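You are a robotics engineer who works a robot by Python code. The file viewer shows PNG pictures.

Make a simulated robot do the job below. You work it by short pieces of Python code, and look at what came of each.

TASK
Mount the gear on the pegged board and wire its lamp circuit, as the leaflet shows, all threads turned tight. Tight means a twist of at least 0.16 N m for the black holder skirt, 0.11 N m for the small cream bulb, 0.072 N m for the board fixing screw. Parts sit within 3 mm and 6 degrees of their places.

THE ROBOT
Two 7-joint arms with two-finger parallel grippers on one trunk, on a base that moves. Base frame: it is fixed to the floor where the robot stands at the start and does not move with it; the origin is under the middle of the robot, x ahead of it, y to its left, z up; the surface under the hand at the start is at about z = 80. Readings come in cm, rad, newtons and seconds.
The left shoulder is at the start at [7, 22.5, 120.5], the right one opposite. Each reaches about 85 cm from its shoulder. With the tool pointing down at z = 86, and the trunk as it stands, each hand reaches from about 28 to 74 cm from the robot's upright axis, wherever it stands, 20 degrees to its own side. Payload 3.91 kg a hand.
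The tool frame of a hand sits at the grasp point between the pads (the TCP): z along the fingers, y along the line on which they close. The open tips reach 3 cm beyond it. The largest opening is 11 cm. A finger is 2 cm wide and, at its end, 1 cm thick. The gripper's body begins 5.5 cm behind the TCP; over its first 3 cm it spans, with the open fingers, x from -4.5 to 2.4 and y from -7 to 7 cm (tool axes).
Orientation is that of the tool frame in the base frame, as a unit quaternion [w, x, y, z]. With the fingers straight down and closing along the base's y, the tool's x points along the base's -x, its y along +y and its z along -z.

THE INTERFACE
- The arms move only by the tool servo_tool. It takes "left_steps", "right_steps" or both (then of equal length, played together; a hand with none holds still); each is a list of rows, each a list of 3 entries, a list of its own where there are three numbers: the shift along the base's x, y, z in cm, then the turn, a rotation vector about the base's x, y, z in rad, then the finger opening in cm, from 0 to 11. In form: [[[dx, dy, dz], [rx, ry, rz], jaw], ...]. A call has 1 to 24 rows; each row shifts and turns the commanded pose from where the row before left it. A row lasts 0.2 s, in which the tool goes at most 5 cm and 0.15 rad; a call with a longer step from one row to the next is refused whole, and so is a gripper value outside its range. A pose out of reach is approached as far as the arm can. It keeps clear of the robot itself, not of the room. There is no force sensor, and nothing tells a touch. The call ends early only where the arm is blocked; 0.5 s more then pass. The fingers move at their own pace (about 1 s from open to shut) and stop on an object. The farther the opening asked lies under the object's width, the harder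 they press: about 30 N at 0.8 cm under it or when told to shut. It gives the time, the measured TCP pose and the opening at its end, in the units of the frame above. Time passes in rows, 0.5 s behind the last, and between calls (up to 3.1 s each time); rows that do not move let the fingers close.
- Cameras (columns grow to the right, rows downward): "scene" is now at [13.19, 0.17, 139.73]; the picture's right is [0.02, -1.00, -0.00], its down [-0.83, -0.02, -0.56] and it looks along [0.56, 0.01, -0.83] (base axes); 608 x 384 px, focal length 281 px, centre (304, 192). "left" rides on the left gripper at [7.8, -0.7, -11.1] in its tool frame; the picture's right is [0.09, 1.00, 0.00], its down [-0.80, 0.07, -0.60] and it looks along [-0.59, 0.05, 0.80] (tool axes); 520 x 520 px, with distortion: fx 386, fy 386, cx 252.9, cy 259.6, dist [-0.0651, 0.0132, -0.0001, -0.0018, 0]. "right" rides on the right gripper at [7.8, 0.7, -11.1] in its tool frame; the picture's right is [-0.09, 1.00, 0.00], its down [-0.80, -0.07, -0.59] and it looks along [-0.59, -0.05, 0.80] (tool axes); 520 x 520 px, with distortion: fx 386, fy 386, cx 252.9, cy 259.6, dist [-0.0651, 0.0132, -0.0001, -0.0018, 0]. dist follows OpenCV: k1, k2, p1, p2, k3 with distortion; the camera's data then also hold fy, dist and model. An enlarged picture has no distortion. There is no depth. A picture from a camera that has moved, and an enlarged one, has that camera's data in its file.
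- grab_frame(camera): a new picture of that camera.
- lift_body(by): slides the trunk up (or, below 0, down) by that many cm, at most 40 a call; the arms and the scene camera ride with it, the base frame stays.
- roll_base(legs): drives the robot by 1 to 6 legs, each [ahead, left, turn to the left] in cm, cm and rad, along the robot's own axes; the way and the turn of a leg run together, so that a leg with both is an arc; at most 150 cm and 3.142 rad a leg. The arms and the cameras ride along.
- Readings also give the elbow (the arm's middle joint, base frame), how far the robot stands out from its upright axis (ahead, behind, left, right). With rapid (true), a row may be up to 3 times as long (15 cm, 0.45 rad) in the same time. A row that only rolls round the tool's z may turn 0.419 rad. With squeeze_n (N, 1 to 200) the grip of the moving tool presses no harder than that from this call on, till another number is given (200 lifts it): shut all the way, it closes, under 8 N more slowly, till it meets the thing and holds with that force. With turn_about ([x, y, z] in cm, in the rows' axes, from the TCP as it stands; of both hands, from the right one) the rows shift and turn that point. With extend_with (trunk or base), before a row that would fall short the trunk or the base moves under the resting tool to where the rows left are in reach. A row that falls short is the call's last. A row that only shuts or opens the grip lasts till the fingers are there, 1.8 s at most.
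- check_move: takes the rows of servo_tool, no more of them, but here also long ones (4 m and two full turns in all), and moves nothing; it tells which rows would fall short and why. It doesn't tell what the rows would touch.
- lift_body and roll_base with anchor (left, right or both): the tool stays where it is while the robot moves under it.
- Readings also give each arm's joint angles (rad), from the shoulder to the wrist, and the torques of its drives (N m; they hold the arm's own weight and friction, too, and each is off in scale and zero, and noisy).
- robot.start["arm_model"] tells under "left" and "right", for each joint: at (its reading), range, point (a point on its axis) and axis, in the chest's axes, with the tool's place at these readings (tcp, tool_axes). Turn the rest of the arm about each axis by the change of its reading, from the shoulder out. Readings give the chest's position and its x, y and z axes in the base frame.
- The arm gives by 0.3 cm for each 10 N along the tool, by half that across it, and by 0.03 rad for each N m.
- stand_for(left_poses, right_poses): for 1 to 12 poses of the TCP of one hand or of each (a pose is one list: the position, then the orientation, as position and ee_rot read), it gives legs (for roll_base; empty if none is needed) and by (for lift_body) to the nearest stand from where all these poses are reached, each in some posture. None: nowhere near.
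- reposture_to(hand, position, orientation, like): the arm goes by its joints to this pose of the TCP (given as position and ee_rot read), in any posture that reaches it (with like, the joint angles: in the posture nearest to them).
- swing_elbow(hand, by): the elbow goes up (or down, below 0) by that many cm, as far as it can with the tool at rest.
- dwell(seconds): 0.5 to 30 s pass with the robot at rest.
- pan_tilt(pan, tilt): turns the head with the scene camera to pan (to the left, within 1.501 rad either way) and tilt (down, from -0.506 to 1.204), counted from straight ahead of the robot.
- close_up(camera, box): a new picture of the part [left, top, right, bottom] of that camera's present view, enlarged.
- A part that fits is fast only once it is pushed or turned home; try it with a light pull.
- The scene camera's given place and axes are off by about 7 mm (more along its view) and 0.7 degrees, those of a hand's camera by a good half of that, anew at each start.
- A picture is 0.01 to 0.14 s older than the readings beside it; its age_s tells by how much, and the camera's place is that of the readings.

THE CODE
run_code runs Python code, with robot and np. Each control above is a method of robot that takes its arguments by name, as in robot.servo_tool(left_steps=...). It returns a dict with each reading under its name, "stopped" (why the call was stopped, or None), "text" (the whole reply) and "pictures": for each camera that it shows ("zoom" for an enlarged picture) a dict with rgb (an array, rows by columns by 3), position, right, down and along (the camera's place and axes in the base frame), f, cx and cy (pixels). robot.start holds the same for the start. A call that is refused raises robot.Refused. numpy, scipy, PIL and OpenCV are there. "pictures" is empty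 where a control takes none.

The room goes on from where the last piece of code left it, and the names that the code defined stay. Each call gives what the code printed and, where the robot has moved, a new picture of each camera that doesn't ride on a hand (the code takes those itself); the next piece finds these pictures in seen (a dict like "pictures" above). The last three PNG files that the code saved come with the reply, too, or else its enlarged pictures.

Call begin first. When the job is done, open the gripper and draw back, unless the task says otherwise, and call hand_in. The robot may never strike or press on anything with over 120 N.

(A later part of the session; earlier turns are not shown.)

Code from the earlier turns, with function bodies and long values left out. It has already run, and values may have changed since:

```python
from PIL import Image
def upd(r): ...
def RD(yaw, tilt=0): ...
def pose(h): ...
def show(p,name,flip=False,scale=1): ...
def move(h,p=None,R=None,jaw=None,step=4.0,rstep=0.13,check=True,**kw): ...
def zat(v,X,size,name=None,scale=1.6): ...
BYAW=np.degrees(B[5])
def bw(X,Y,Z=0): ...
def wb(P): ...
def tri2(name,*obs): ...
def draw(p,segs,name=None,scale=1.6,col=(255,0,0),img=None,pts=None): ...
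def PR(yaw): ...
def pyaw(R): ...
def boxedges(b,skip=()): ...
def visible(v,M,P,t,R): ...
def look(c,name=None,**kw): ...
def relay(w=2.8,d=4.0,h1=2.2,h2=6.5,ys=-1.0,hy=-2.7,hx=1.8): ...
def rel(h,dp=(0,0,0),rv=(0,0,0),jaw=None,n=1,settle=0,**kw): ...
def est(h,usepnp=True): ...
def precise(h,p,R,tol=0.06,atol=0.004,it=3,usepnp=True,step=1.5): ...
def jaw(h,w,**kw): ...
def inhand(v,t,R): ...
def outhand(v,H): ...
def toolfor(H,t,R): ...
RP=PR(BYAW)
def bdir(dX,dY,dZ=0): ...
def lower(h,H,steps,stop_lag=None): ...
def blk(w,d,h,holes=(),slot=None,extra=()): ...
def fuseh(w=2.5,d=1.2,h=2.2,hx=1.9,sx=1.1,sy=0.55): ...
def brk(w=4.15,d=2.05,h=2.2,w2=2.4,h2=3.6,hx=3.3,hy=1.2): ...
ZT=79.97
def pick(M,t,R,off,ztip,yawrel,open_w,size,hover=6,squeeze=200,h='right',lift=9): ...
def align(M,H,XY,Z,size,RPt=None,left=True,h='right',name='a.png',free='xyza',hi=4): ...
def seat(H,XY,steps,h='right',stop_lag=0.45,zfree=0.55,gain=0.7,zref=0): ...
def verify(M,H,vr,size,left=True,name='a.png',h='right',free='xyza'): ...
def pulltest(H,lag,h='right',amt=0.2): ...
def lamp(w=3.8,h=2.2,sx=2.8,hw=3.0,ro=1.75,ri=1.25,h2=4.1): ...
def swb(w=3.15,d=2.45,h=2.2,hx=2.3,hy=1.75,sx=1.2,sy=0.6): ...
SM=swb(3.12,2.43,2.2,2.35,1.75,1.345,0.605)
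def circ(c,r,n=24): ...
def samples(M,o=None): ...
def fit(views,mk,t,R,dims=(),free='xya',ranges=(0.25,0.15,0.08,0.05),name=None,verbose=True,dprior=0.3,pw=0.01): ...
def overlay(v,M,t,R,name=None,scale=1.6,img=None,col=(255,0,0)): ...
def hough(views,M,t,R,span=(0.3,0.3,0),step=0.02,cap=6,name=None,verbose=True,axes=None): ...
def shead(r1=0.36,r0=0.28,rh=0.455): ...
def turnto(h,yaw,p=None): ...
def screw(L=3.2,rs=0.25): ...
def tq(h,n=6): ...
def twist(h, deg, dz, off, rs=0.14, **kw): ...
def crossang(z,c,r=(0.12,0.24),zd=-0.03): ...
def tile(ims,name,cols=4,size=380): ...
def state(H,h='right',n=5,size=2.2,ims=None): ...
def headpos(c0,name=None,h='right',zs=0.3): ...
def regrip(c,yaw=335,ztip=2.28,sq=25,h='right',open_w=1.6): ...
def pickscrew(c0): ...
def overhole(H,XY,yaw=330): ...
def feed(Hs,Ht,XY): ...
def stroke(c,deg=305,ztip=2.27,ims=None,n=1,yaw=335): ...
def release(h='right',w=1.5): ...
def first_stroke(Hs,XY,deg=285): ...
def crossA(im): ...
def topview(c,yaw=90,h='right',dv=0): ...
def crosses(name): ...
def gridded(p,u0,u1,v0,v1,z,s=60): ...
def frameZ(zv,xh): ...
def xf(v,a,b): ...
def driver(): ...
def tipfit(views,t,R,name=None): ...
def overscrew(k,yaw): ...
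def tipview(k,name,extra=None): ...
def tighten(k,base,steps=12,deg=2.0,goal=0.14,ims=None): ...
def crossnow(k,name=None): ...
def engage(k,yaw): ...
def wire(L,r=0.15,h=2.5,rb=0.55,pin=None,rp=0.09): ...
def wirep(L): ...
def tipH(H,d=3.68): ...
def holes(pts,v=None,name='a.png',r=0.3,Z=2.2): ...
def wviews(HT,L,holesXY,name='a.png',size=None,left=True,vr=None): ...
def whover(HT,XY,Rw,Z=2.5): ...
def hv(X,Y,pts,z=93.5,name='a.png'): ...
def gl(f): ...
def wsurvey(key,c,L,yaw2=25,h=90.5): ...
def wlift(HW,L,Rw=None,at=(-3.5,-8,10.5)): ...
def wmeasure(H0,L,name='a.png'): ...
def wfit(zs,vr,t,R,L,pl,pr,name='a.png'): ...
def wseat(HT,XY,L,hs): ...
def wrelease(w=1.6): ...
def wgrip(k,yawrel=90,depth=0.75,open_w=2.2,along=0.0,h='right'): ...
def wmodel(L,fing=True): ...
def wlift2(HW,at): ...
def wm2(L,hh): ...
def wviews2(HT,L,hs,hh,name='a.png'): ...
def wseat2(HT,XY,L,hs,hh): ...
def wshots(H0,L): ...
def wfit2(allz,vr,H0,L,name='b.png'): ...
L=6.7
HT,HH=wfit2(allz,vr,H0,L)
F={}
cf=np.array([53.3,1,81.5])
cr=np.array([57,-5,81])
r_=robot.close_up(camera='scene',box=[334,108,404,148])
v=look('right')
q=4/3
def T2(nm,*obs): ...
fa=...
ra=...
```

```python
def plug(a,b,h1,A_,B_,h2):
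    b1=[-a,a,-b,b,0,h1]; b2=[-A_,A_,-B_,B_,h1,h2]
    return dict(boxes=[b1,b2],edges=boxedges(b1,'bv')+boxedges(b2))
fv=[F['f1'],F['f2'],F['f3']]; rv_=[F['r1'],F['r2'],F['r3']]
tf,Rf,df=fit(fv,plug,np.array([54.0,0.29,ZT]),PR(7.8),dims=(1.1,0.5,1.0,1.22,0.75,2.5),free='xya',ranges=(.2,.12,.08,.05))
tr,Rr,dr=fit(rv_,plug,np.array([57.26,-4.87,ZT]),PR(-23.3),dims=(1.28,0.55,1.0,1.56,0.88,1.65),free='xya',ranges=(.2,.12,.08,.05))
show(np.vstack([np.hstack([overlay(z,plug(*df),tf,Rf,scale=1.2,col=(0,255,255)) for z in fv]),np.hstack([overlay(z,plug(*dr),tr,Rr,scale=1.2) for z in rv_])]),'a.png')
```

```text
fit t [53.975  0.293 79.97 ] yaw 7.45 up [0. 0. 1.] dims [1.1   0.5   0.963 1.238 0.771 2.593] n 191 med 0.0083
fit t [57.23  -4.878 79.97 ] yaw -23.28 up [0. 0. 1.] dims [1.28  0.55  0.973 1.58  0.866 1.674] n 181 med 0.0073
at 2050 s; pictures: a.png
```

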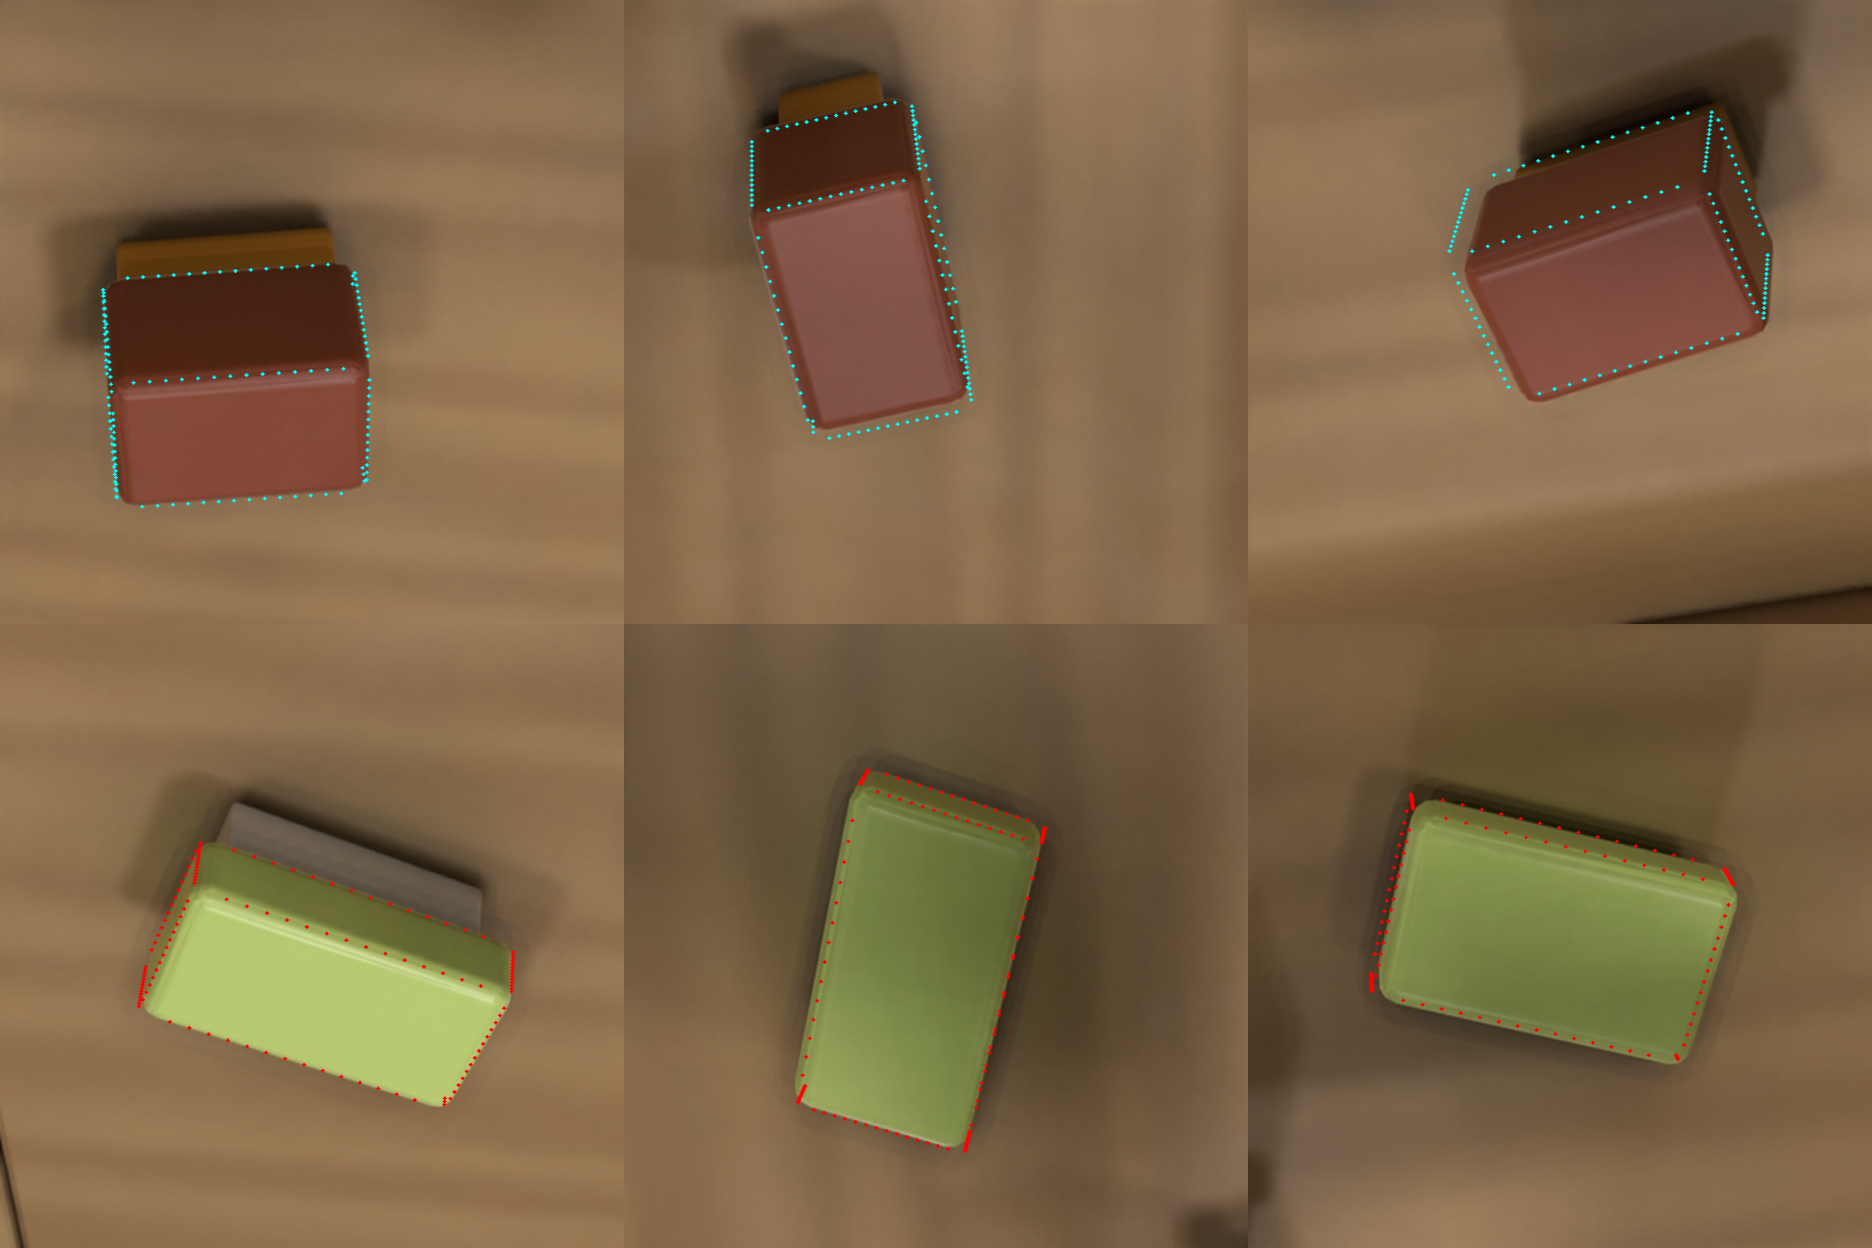

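```python
def plug(a,b,h1,A_,B_,h2):
    b1=[-a,a,-b,b,0,h1]; b2=[-A_,A_,-B_,B_,h1,h2]
    return dict(boxes=[b1,b2],edges=boxedges(b1,'t')+boxedges(b2))
tf,Rf,df=fit(fv[:2],plug,tf,Rf,dims=(1.1,0.5,0.97,1.23,0.76,2.55),free='xya',ranges=(.15,.1,.08,.05))
tr,Rr,dr=fit(rv_[:2],plug,tr,Rr,dims=(1.28,0.55,0.97,1.58,0.87,1.67),free='xya',ranges=(.15,.1,.08,.05))
show(np.hstack([overlay(fv[0],plug(*df),tf,Rf,scale=1.2,col=(0,255,255)),overlay(fv[1],plug(*df),tf,Rf,scale=1.2,col=(0,255,255)),overlay(rv_[0],plug(*dr),tr,Rr,scale=1.2)]),'c.png')
RKM=plug(*dr); FUM=plug(*df)
move('right',[57,-3,92],RD(110),jaw=3.2)
HK=pick(RKM,tr,Rr,(-1.6,0),1.08,90,3.2,6,hover=5)
```

```text
fit t [53.98   0.295 79.97 ] yaw 7.32 up [0. 0. 1.] dims [1.102 0.523 0.947 1.239 0.77  2.565] n 176 med 0.0069
fit t [57.239 -4.887 79.97 ] yaw -23.45 up [0. 0. 1.] dims [1.34  0.624 0.966 1.579 0.878 1.653] n 180 med 0.0035
fit t [57.197 -4.854 79.97 ] yaw -23.62 up [0. 0. 1.] dims [] n 76 med 0.0063
right precise err [-0.039  0.046  0.058] [-0.001 -0.001  0.003] pnp False it 1
width 1.71
right tool [57.89  -3.435 84.02 ] yaw 66.21 z [-0.002  0.    -1.   ] w 1.71
fit t [57.226 -4.884 79.97 ] yaw -23.27 up [0. 0. 1.] dims [] n 66 med 0.0074
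(array([1.591, 0.014, 4.051]), array([[ 1.   , -0.009,  0.001],
       [-0.009, -1.   ,  0.002],
       [ 0.001, -0.002, -1.   ]]))
right tool [57.901 -3.448 95.174] yaw 66.12 z [-0.  0. -1.] w 1.71
fit t [57.372 -4.721 90.755] yaw -22.59 up [-0.002 -0.     1.   ] dims [] n 61 med 0.0045
(array([ 1.379, -0.034,  4.418]), array([[ 1.   , -0.023,  0.001],
       [-0.023, -1.   ,  0.002],
       [ 0.001, -0.002, -1.   ]]))
at 2060 s; pictures: scene, c.png, a.png, b.png
```

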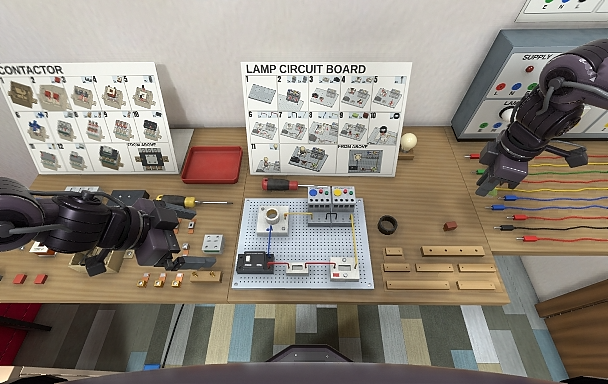

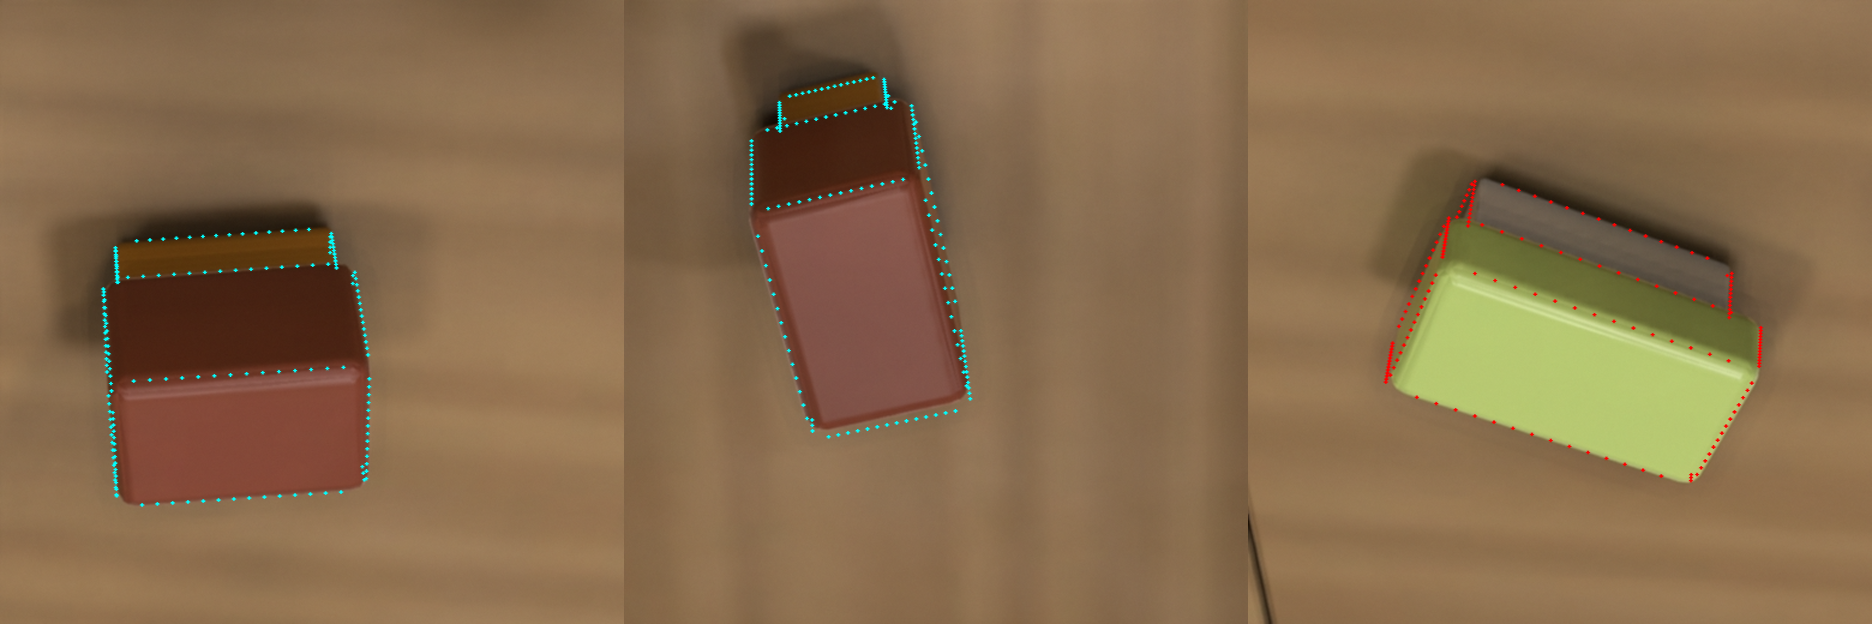

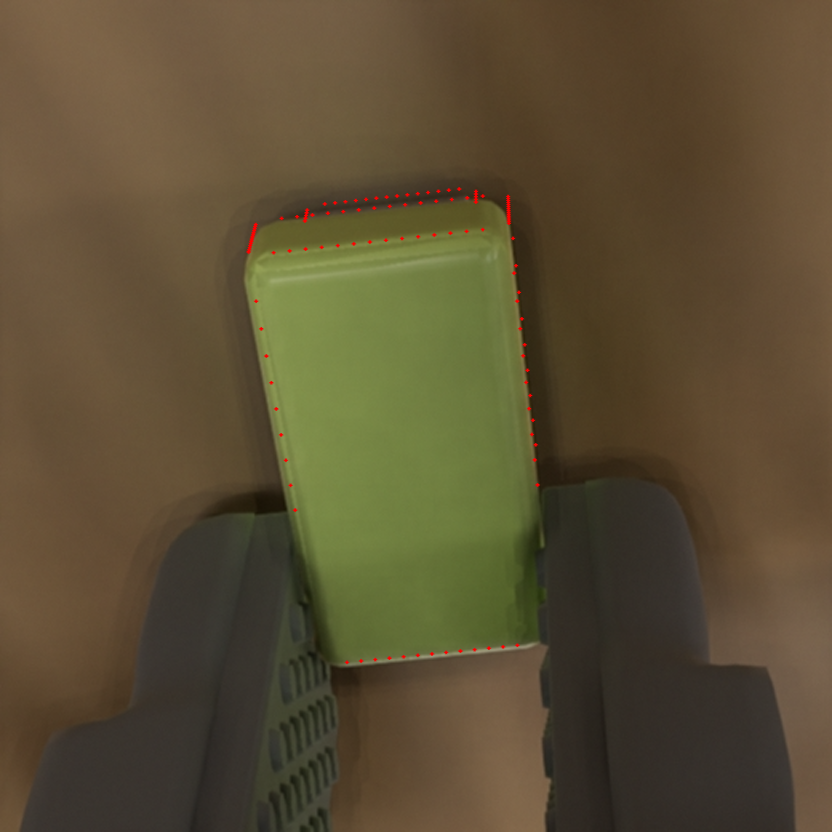

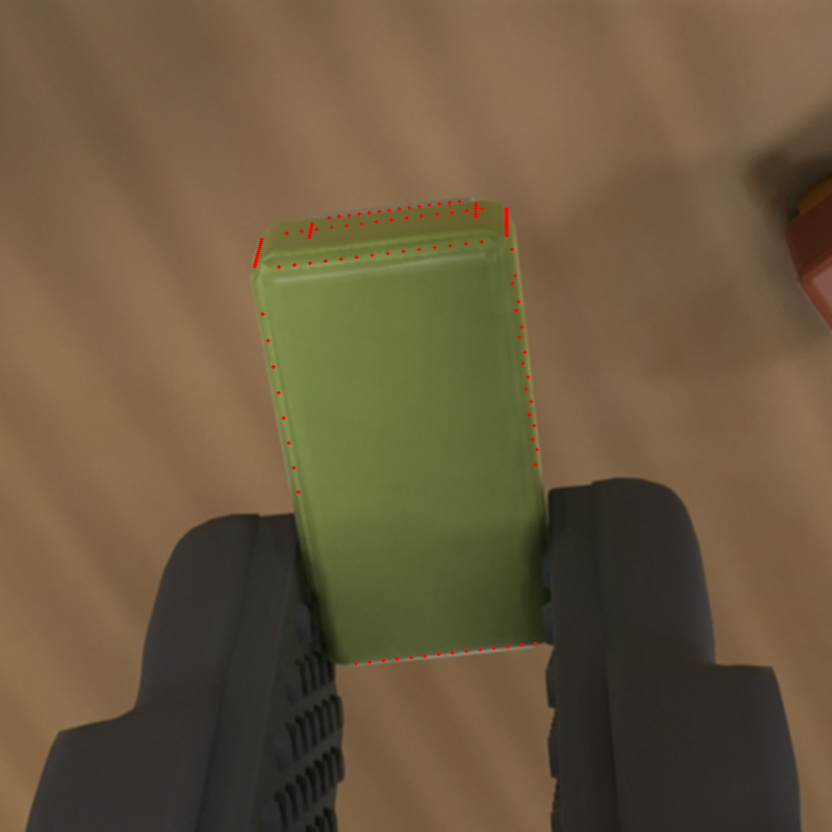

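```python
H0=(np.array([1.591,0.0,4.051]),np.diag([1.,-1,-1]))
move('left',[43,61,96],RD(-72,35),jaw=11)
def pshots(H0,size=5,dz=0.8):
    vl=look('left',verbose=False); vr=look('right',verbose=False); t,R=outhand(vr,H0); print(vl['pnp'],vr['pnp'])
    return [zat(vl,t+[0,0,dz],size),zat(vr,t+[0,0,dz],size)],vr
def stations(H0,yaws,at=(2,-2.5,6.5),size=5,dz=0.8):
    out=[]
    for yw in yaws:
        p,R_=toolfor(H0,bw(*at),PR(BYAW+yw)); z0=pose('right')[0][2]
        if z0>p[2]+1: move('right',[p[0],p[1],z0],R_)
        move('right',p,R_,step=2); upd(robot.dwell(seconds=0.5)); out.append(pshots(H0,size,dz))
    vr=out[-1][1]; allz=[xf(z,v_,vr) if v_ is not vr else z for zz,v_ in out for z in zz]; return allz,vr
allz,vr=stations(H0,[130,60,0]); t,R=outhand(vr,H0)
ims=[overlay(z,RKM,t,R,scale=1.2) for z in allz]; show(np.vstack([np.hstack(ims[0::2]),np.hstack(ims[1::2])]),'a.png')
```

```text
True True
True True
True True
at 2073 s; pictures: scene, a.png
```

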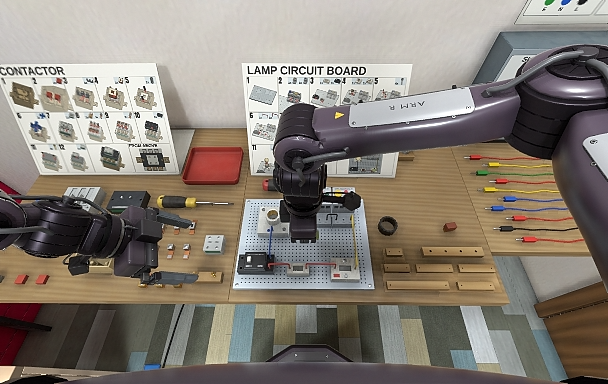

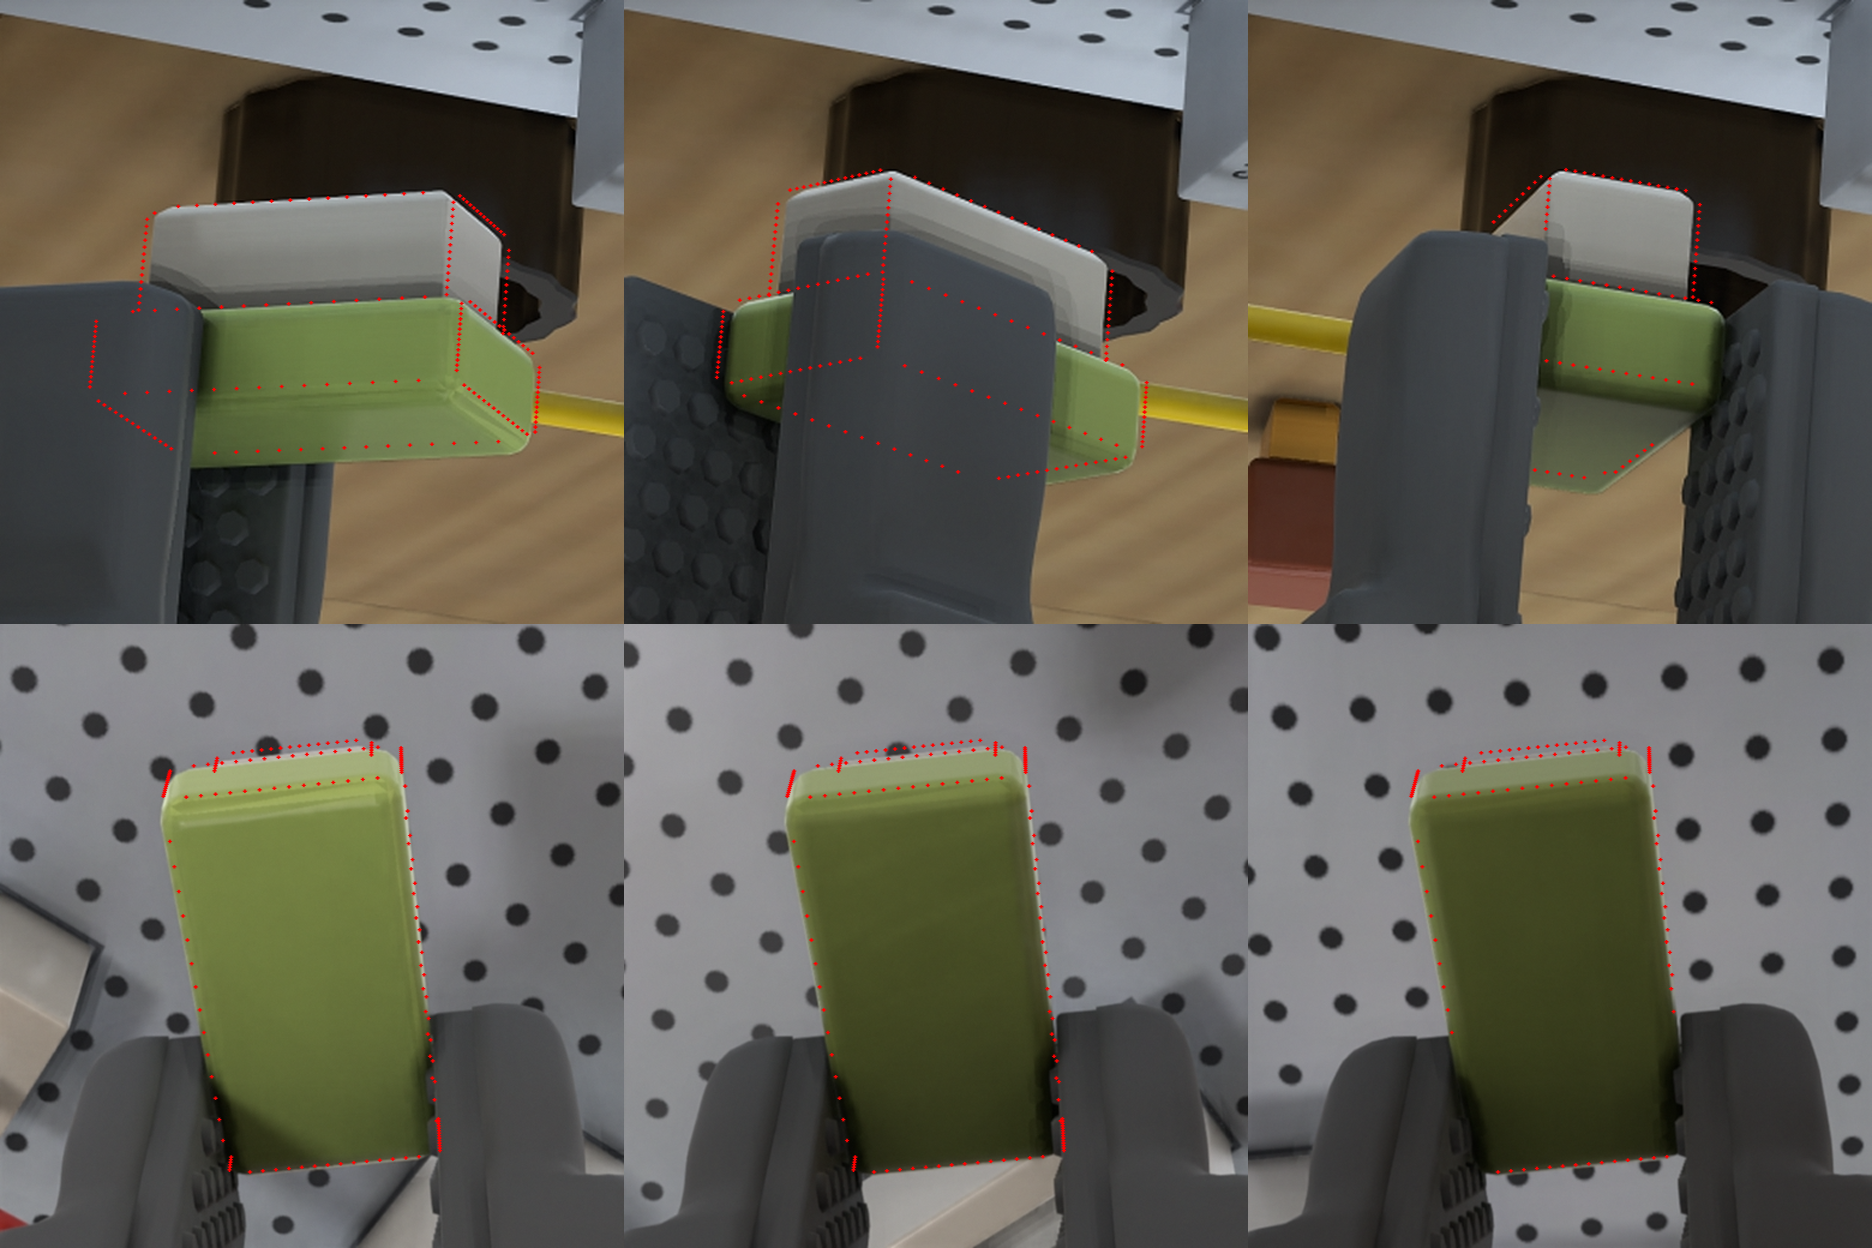

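```python
def rk(a,b,h1,A_,B_,h2):
    M=plug(a,b,h1,A_,B_,h2); M['boxes']=M['boxes']+[[-2.7,-0.5,0.92,2.1,0.95,9],[-2.7,-0.5,-2.1,-0.92,0.95,9]]; return M
t2,R2,d_=fit(allz,rk,t,R,dims=(1.3,0.58,0.98,1.56,0.88,1.76),free='xyzrpa',ranges=(.1,.07,.05,.04)); HK=inhand(vr,t2,R2); print(HK); RKM=rk(*d_)
ims=[overlay(z,RKM,t2,R2,scale=1.0) for z in allz]; show(np.vstack([np.hstack(ims[0::2]),np.hstack(ims[1::2])]),'b.png')
move('left',[38,52,96],RD(-66,34),jaw=11)
p,R_=toolfor(HK,bw(9.5,-8,6.5),RP); move('right',p,R_,step=2)
precise('right',*toolfor(HK,bw(9.5,-8,5.6),RP),it=2,tol=0.05)
v=look('right'); vl=look('left'); t,R=outhand(v,HK)
ims=[]
for vv in (v,vl):
    z=zat(vv,bw(9.5,-8,3.8),8); ims.append(overlay(z,SM,bw(9.5,-8,0),RP,scale=1.45,col=(0,0,255),img=overlay(z,RKM,t,R,scale=1.45)))
show(np.hstack(ims),'a.png')
```

```text
fit t [48.538 35.416 87.869] yaw -0.68 up [-0.004 -0.003  1.   ] dims [1.288 0.59  0.984 1.555 0.869 1.724] n 444 med 0.0055
(array([ 1.591, -0.013,  4.053]), array([[ 1.   , -0.001,  0.003],
       [-0.001, -1.   ,  0.004],
       [ 0.003, -0.004, -1.   ]]))
right precise err [-0.048  0.067 -0.076] [-0.005 -0.002 -0.002] pnp True it 2
pnp n 193 rms 0.12 d [ 0.007  0.042  0.11   0.001 -0.     0.001]
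right tool [43.001 29.395 91.089] yaw 89.4 z [-0.006  0.001 -1.   ] w 1.71
pnp n 227 rms 0.09 d [-0.061 -0.037 -0.032  0.001 -0.001  0.   ]
left tool [38.173 51.861 95.926] yaw -66.1 z [ 0.225 -0.506 -0.833] w 10.97
at 2078 s; pictures: scene, b.png, a.png
```

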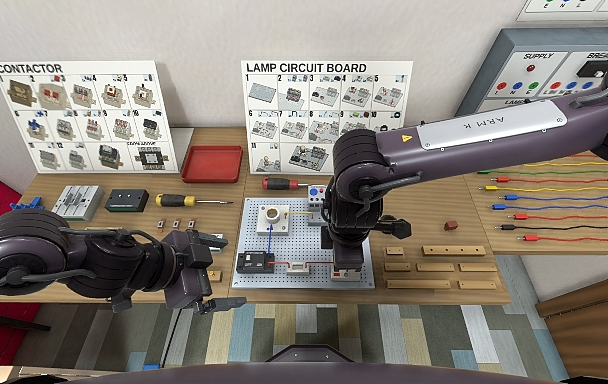

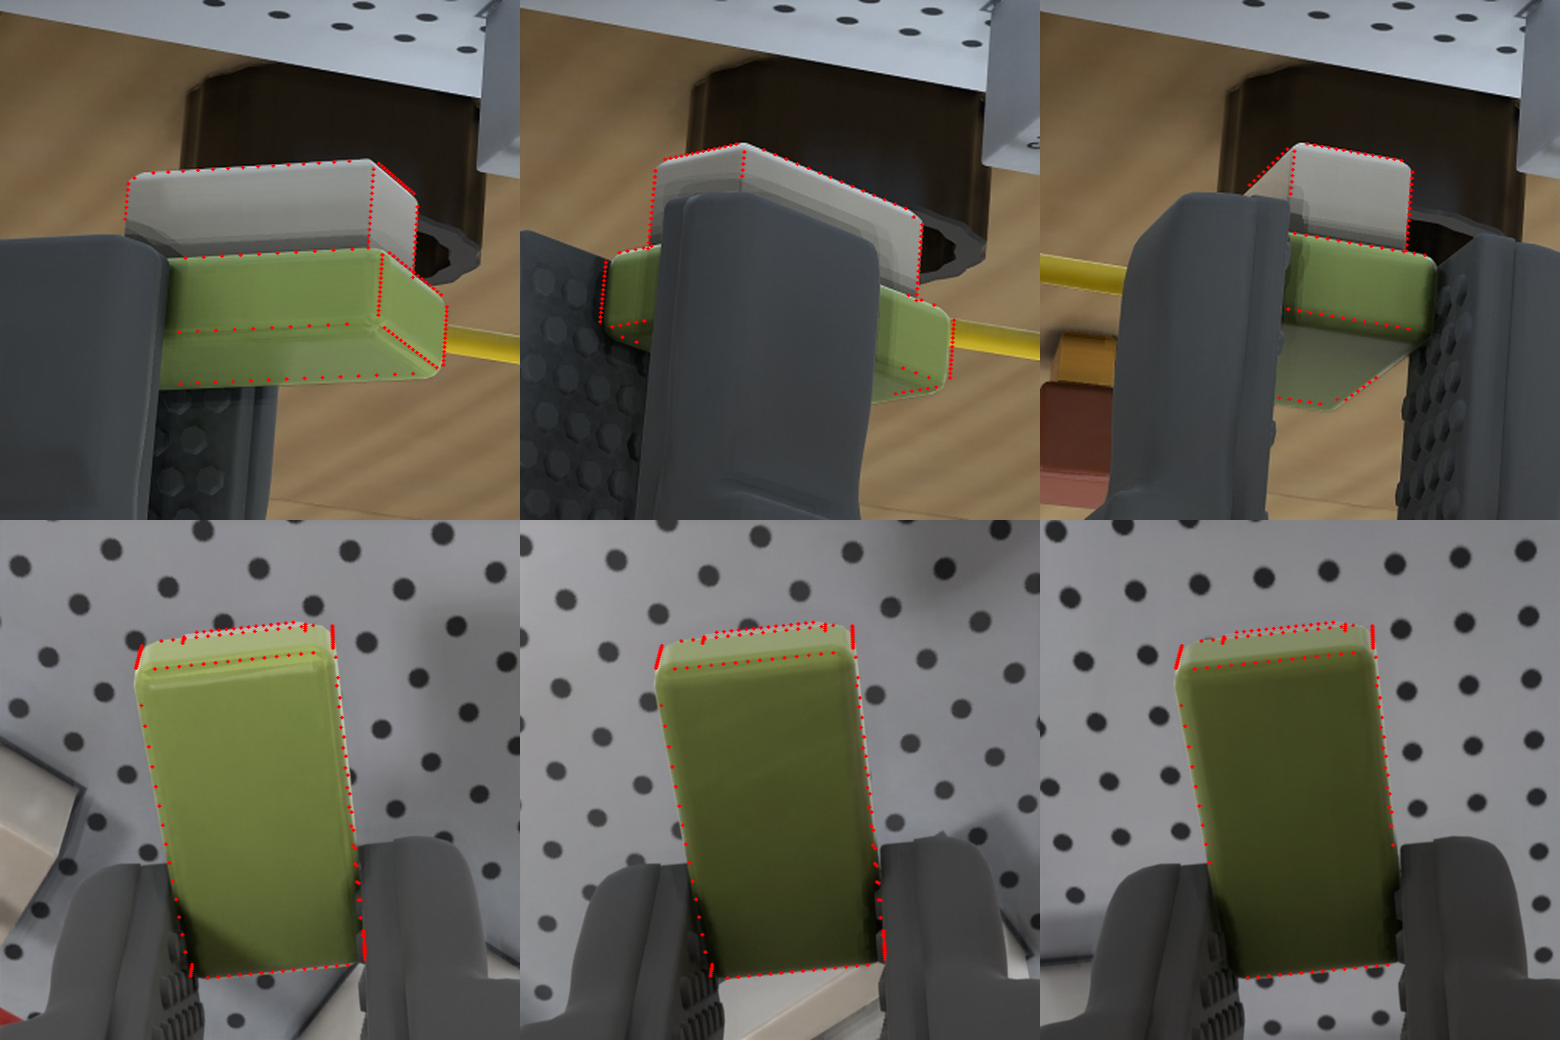

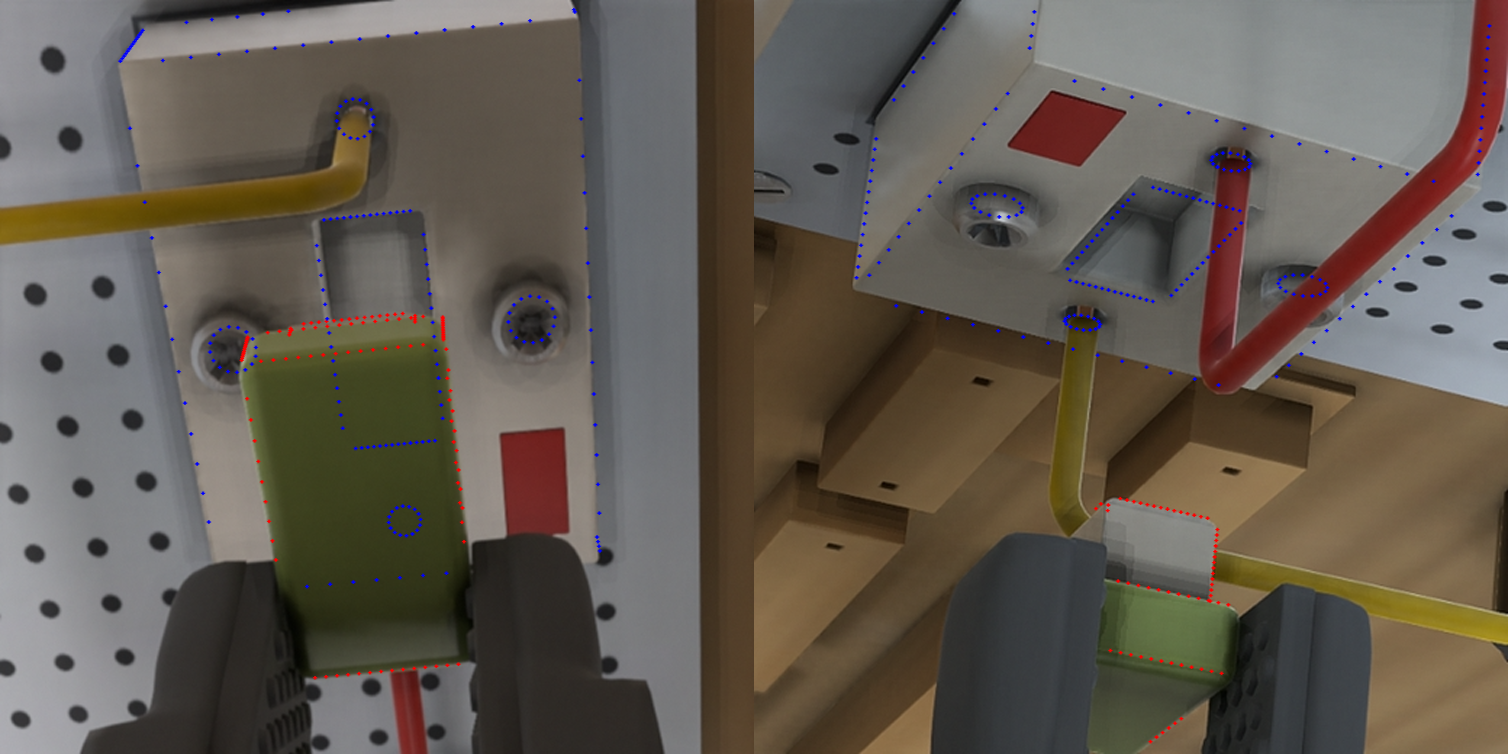

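```python
def pviews(M,H,c,name='a.png',size=6):
    v=look('right',verbose=False); vl=look('left',verbose=False); t,R=outhand(v,H)
    show(np.hstack([overlay(zat(vv,c,size),M,t,R,scale=1.45) for vv in(v,vl)]),name); print('at',wb(t),'yaw',pyaw(R)-BYAW,'up',R[:2,2])
precise('right',*toolfor(HK,bw(9.5,-8,4.2),RP),it=1,tol=0.05,step=0.7)
precise('right',*toolfor(HK,bw(9.5,-8,3.0),RP),it=1,tol=0.05,step=0.7)
precise('right',*toolfor(HK,bw(9.5,-8,2.5),RP),it=4,tol=0.04,step=0.7)
pviews(RKM,HK,bw(9.5,-8,2.8),'b.png')
v,lag=seat(HK,(9.5,-8),[0.2,0.15,0.15,0.2,0.2,0.15,0.15,0.1,0.1,0.1,0.1,0.1],gain=0.6,zfree=2.0,stop_lag=0.3)
pviews(RKM,HK,bw(9.5,-8,2.5))
```

```text
right precise err [ 0.047  0.047 -0.03 ] [-0.003  0.005 -0.002] pnp True it 1
right precise err [ 0.03  -0.046  0.035] [ 0.007  0.004 -0.002] pnp True it 1
right precise err [-0.011 -0.066  0.011] [ 0.001  0.001 -0.002] pnp True it 4
at [ 9.436 -7.983  2.49 ] yaw 0.11358859091329288 up [-0.001  0.001]
cmd 2.29 at [ 9.464 -7.983  2.321] yaw 0.12 up [-0.001  0.001] lag 0.03 pnp True w 1.71 tq [13.32, 1.13, 6.26, 2.74]
cmd 2.14 at [ 9.496 -8.     2.087] yaw 0.12 up [-0.001  0.001] lag -0.05 pnp True w 1.71 tq [13.38, 0.95, 6.54, 2.5]
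cmd 1.99 at [ 9.505 -8.002  2.033] yaw 0.1 up [-0.001  0.001] lag 0.04 pnp True w 1.71 tq [12.9, 0.42, 6.16, 2.31]
cmd 1.79 at [ 9.49  -7.993  1.764] yaw 0.12 up [-0.001  0.   ] lag -0.03 pnp True w 1.71 tq [13.49, 0.59, 6.32, 2.56]
cmd 1.59 at [ 9.489 -7.995  1.614] yaw 0.12 up [-0.001  0.   ] lag 0.02 pnp True w 1.71 tq [13.23, 0.56, 6.14, 2.57]
cmd 1.44 at [ 9.489 -7.997  1.463] yaw 0.13 up [-0.001  0.001] lag 0.02 pnp True w 1.71 tq [13.27, 0.61, 6.27, 2.83]
cmd 1.29 at [ 9.488 -7.996  1.287] yaw 0.11 up [-0.001  0.   ] lag -0.0 pnp True w 1.71 tq [13.0, 0.28, 5.91, 2.44]
cmd 1.19 at [ 9.489 -7.997  1.23 ] yaw 0.11 up [-0.001  0.   ] lag 0.04 pnp True w 1.71 tq [12.63, 0.31, 5.97, 2.4]
cmd 1.09 at [ 9.464 -7.987  1.237] yaw 0.13 up [-0.002  0.   ] lag 0.15 pnp True w 1.71 tq [12.25, 1.0, 5.17, 2.57]
cmd 0.99 at [ 9.464 -7.987  1.238] yaw 0.11 up [-0.002  0.001] lag 0.25 pnp True w 1.71 tq [11.56, 0.71, 5.06, 2.3]
cmd 0.89 at [ 9.465 -7.987  1.237] yaw 0.12 up [-0.002  0.002] lag 0.35 pnp True w 1.71 tq [11.68, 0.64, 4.46, 1.97]
at [ 9.465 -7.987  1.238] yaw 0.12018570697583941 up [-0.002  0.002]
at 2090 s; pictures: scene, b.png, a.png
```

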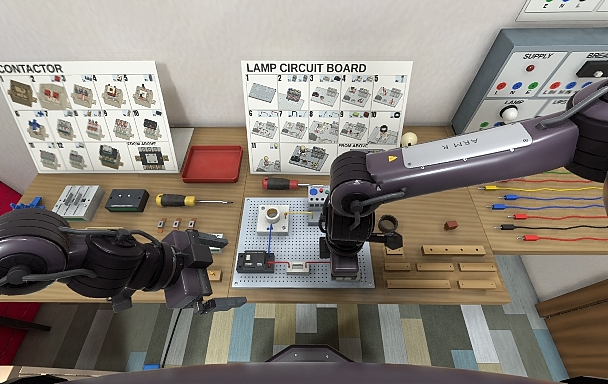

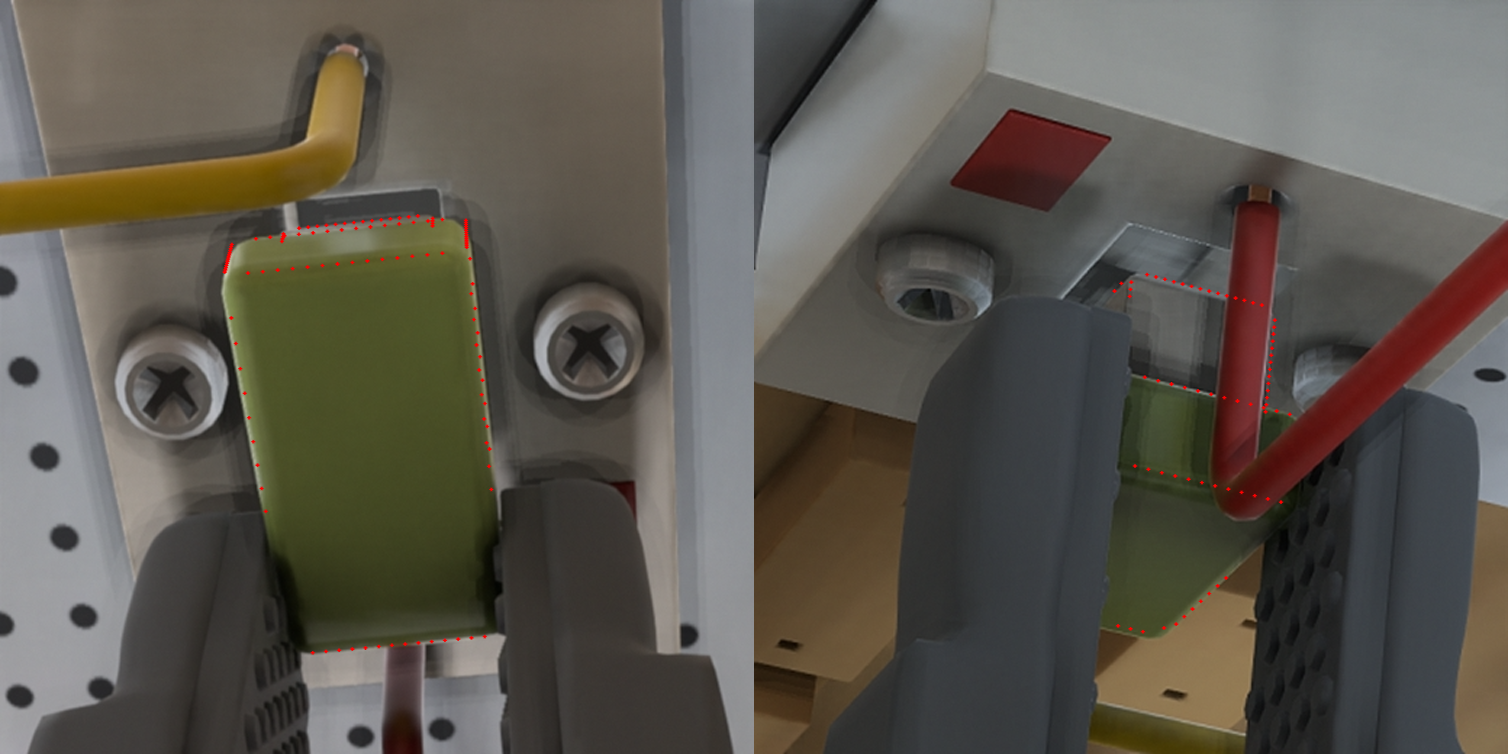

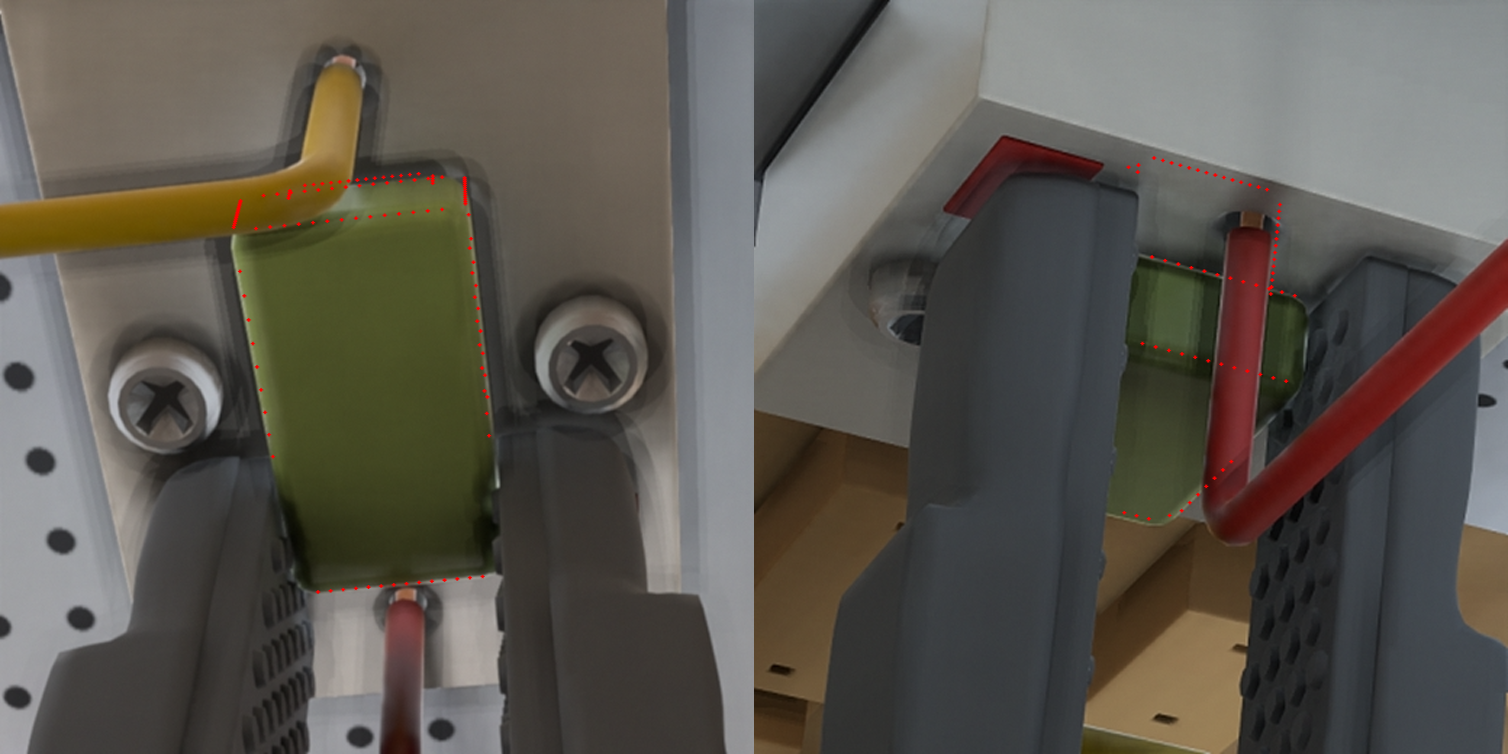

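```python
d=pulltest(HK,lag,amt=0.17); pviews(RKM,HK,bw(9.5,-8,2.5))
```

```text
pull: moved 0.001
at [ 9.464 -7.987  1.239] yaw 0.13130693013673866 up [-0.002 -0.   ]
at 2091 s; pictures: scene, a.png
```

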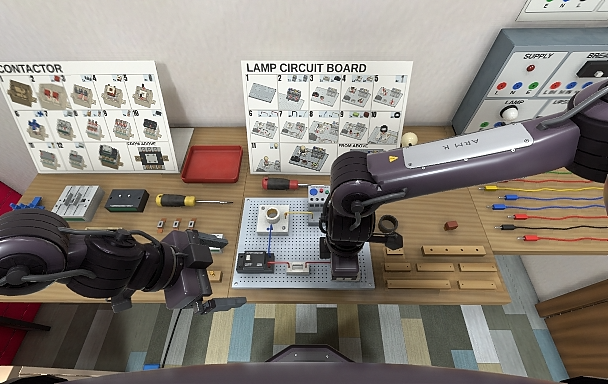

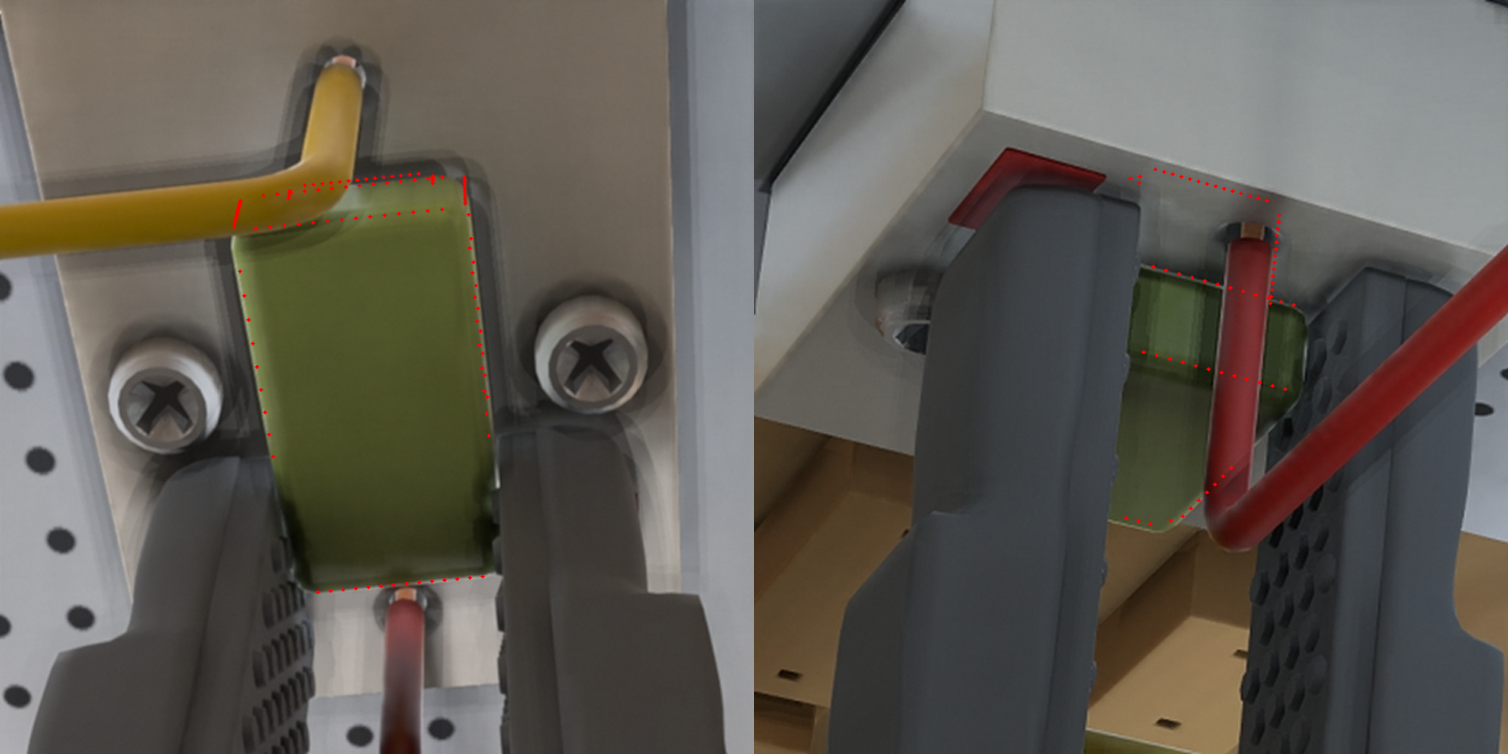

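```python
rel('right',[0,0,0.06]); jaw('right',2.6); rel('right',[0,0,3.5],n=5); rel('right',[0,0,6],n=2,settle=1)
move('right',[52,8,94],RD(95),jaw=3.2)
t,R=tf,Rf; g=t; Rg=RD(90+pyaw(R)); zg=ZT+1.35+3
move('right',[g[0],g[1],zg+6],Rg); move('right',[g[0],g[1],zg+3],Rg,step=2); upd(robot.dwell(seconds=0.5))
v=look('right',verbose=False); z=zat(v,t+[0,0,1],6); t,R,_=fit([z],lambda:FUM,t,R,free='xya'); Rg=RD(90+pyaw(R))
v=precise('right',[t[0],t[1],zg],Rg,it=2,tol=0.08,atol=0.008,step=1)
jaw('right',0,squeeze_n=200)
v=look('right'); z=zat(v,t+[0,0,1],6); t1,R1,_=fit([z],lambda:FUM,t,R,free='xya',name='a.png'); HF=inhand(v,t1,R1); print(HF)
```

```text
width 2.58
fit t [53.898  0.313 79.97 ] yaw 7.29 up [0. 0. 1.] dims [] n 85 med 0.007
right precise err [-0.11   0.099 -0.016] [-0.005  0.003  0.007] pnp False it 2
width 1.49
right tool [54.004  0.209 84.351] yaw 96.88 z [ 0.003  0.005 -1.   ] w 1.49
fit t [53.98   0.301 79.97 ] yaw 7.44 up [0. 0. 1.] dims [] n 37 med 0.0074
(array([-0.074,  0.026,  4.382]), array([[ 1.   , -0.01 , -0.005],
       [-0.01 , -1.   , -0.003],
       [-0.005,  0.003, -1.   ]]))
at 2103 s; pictures: scene, a.png
```

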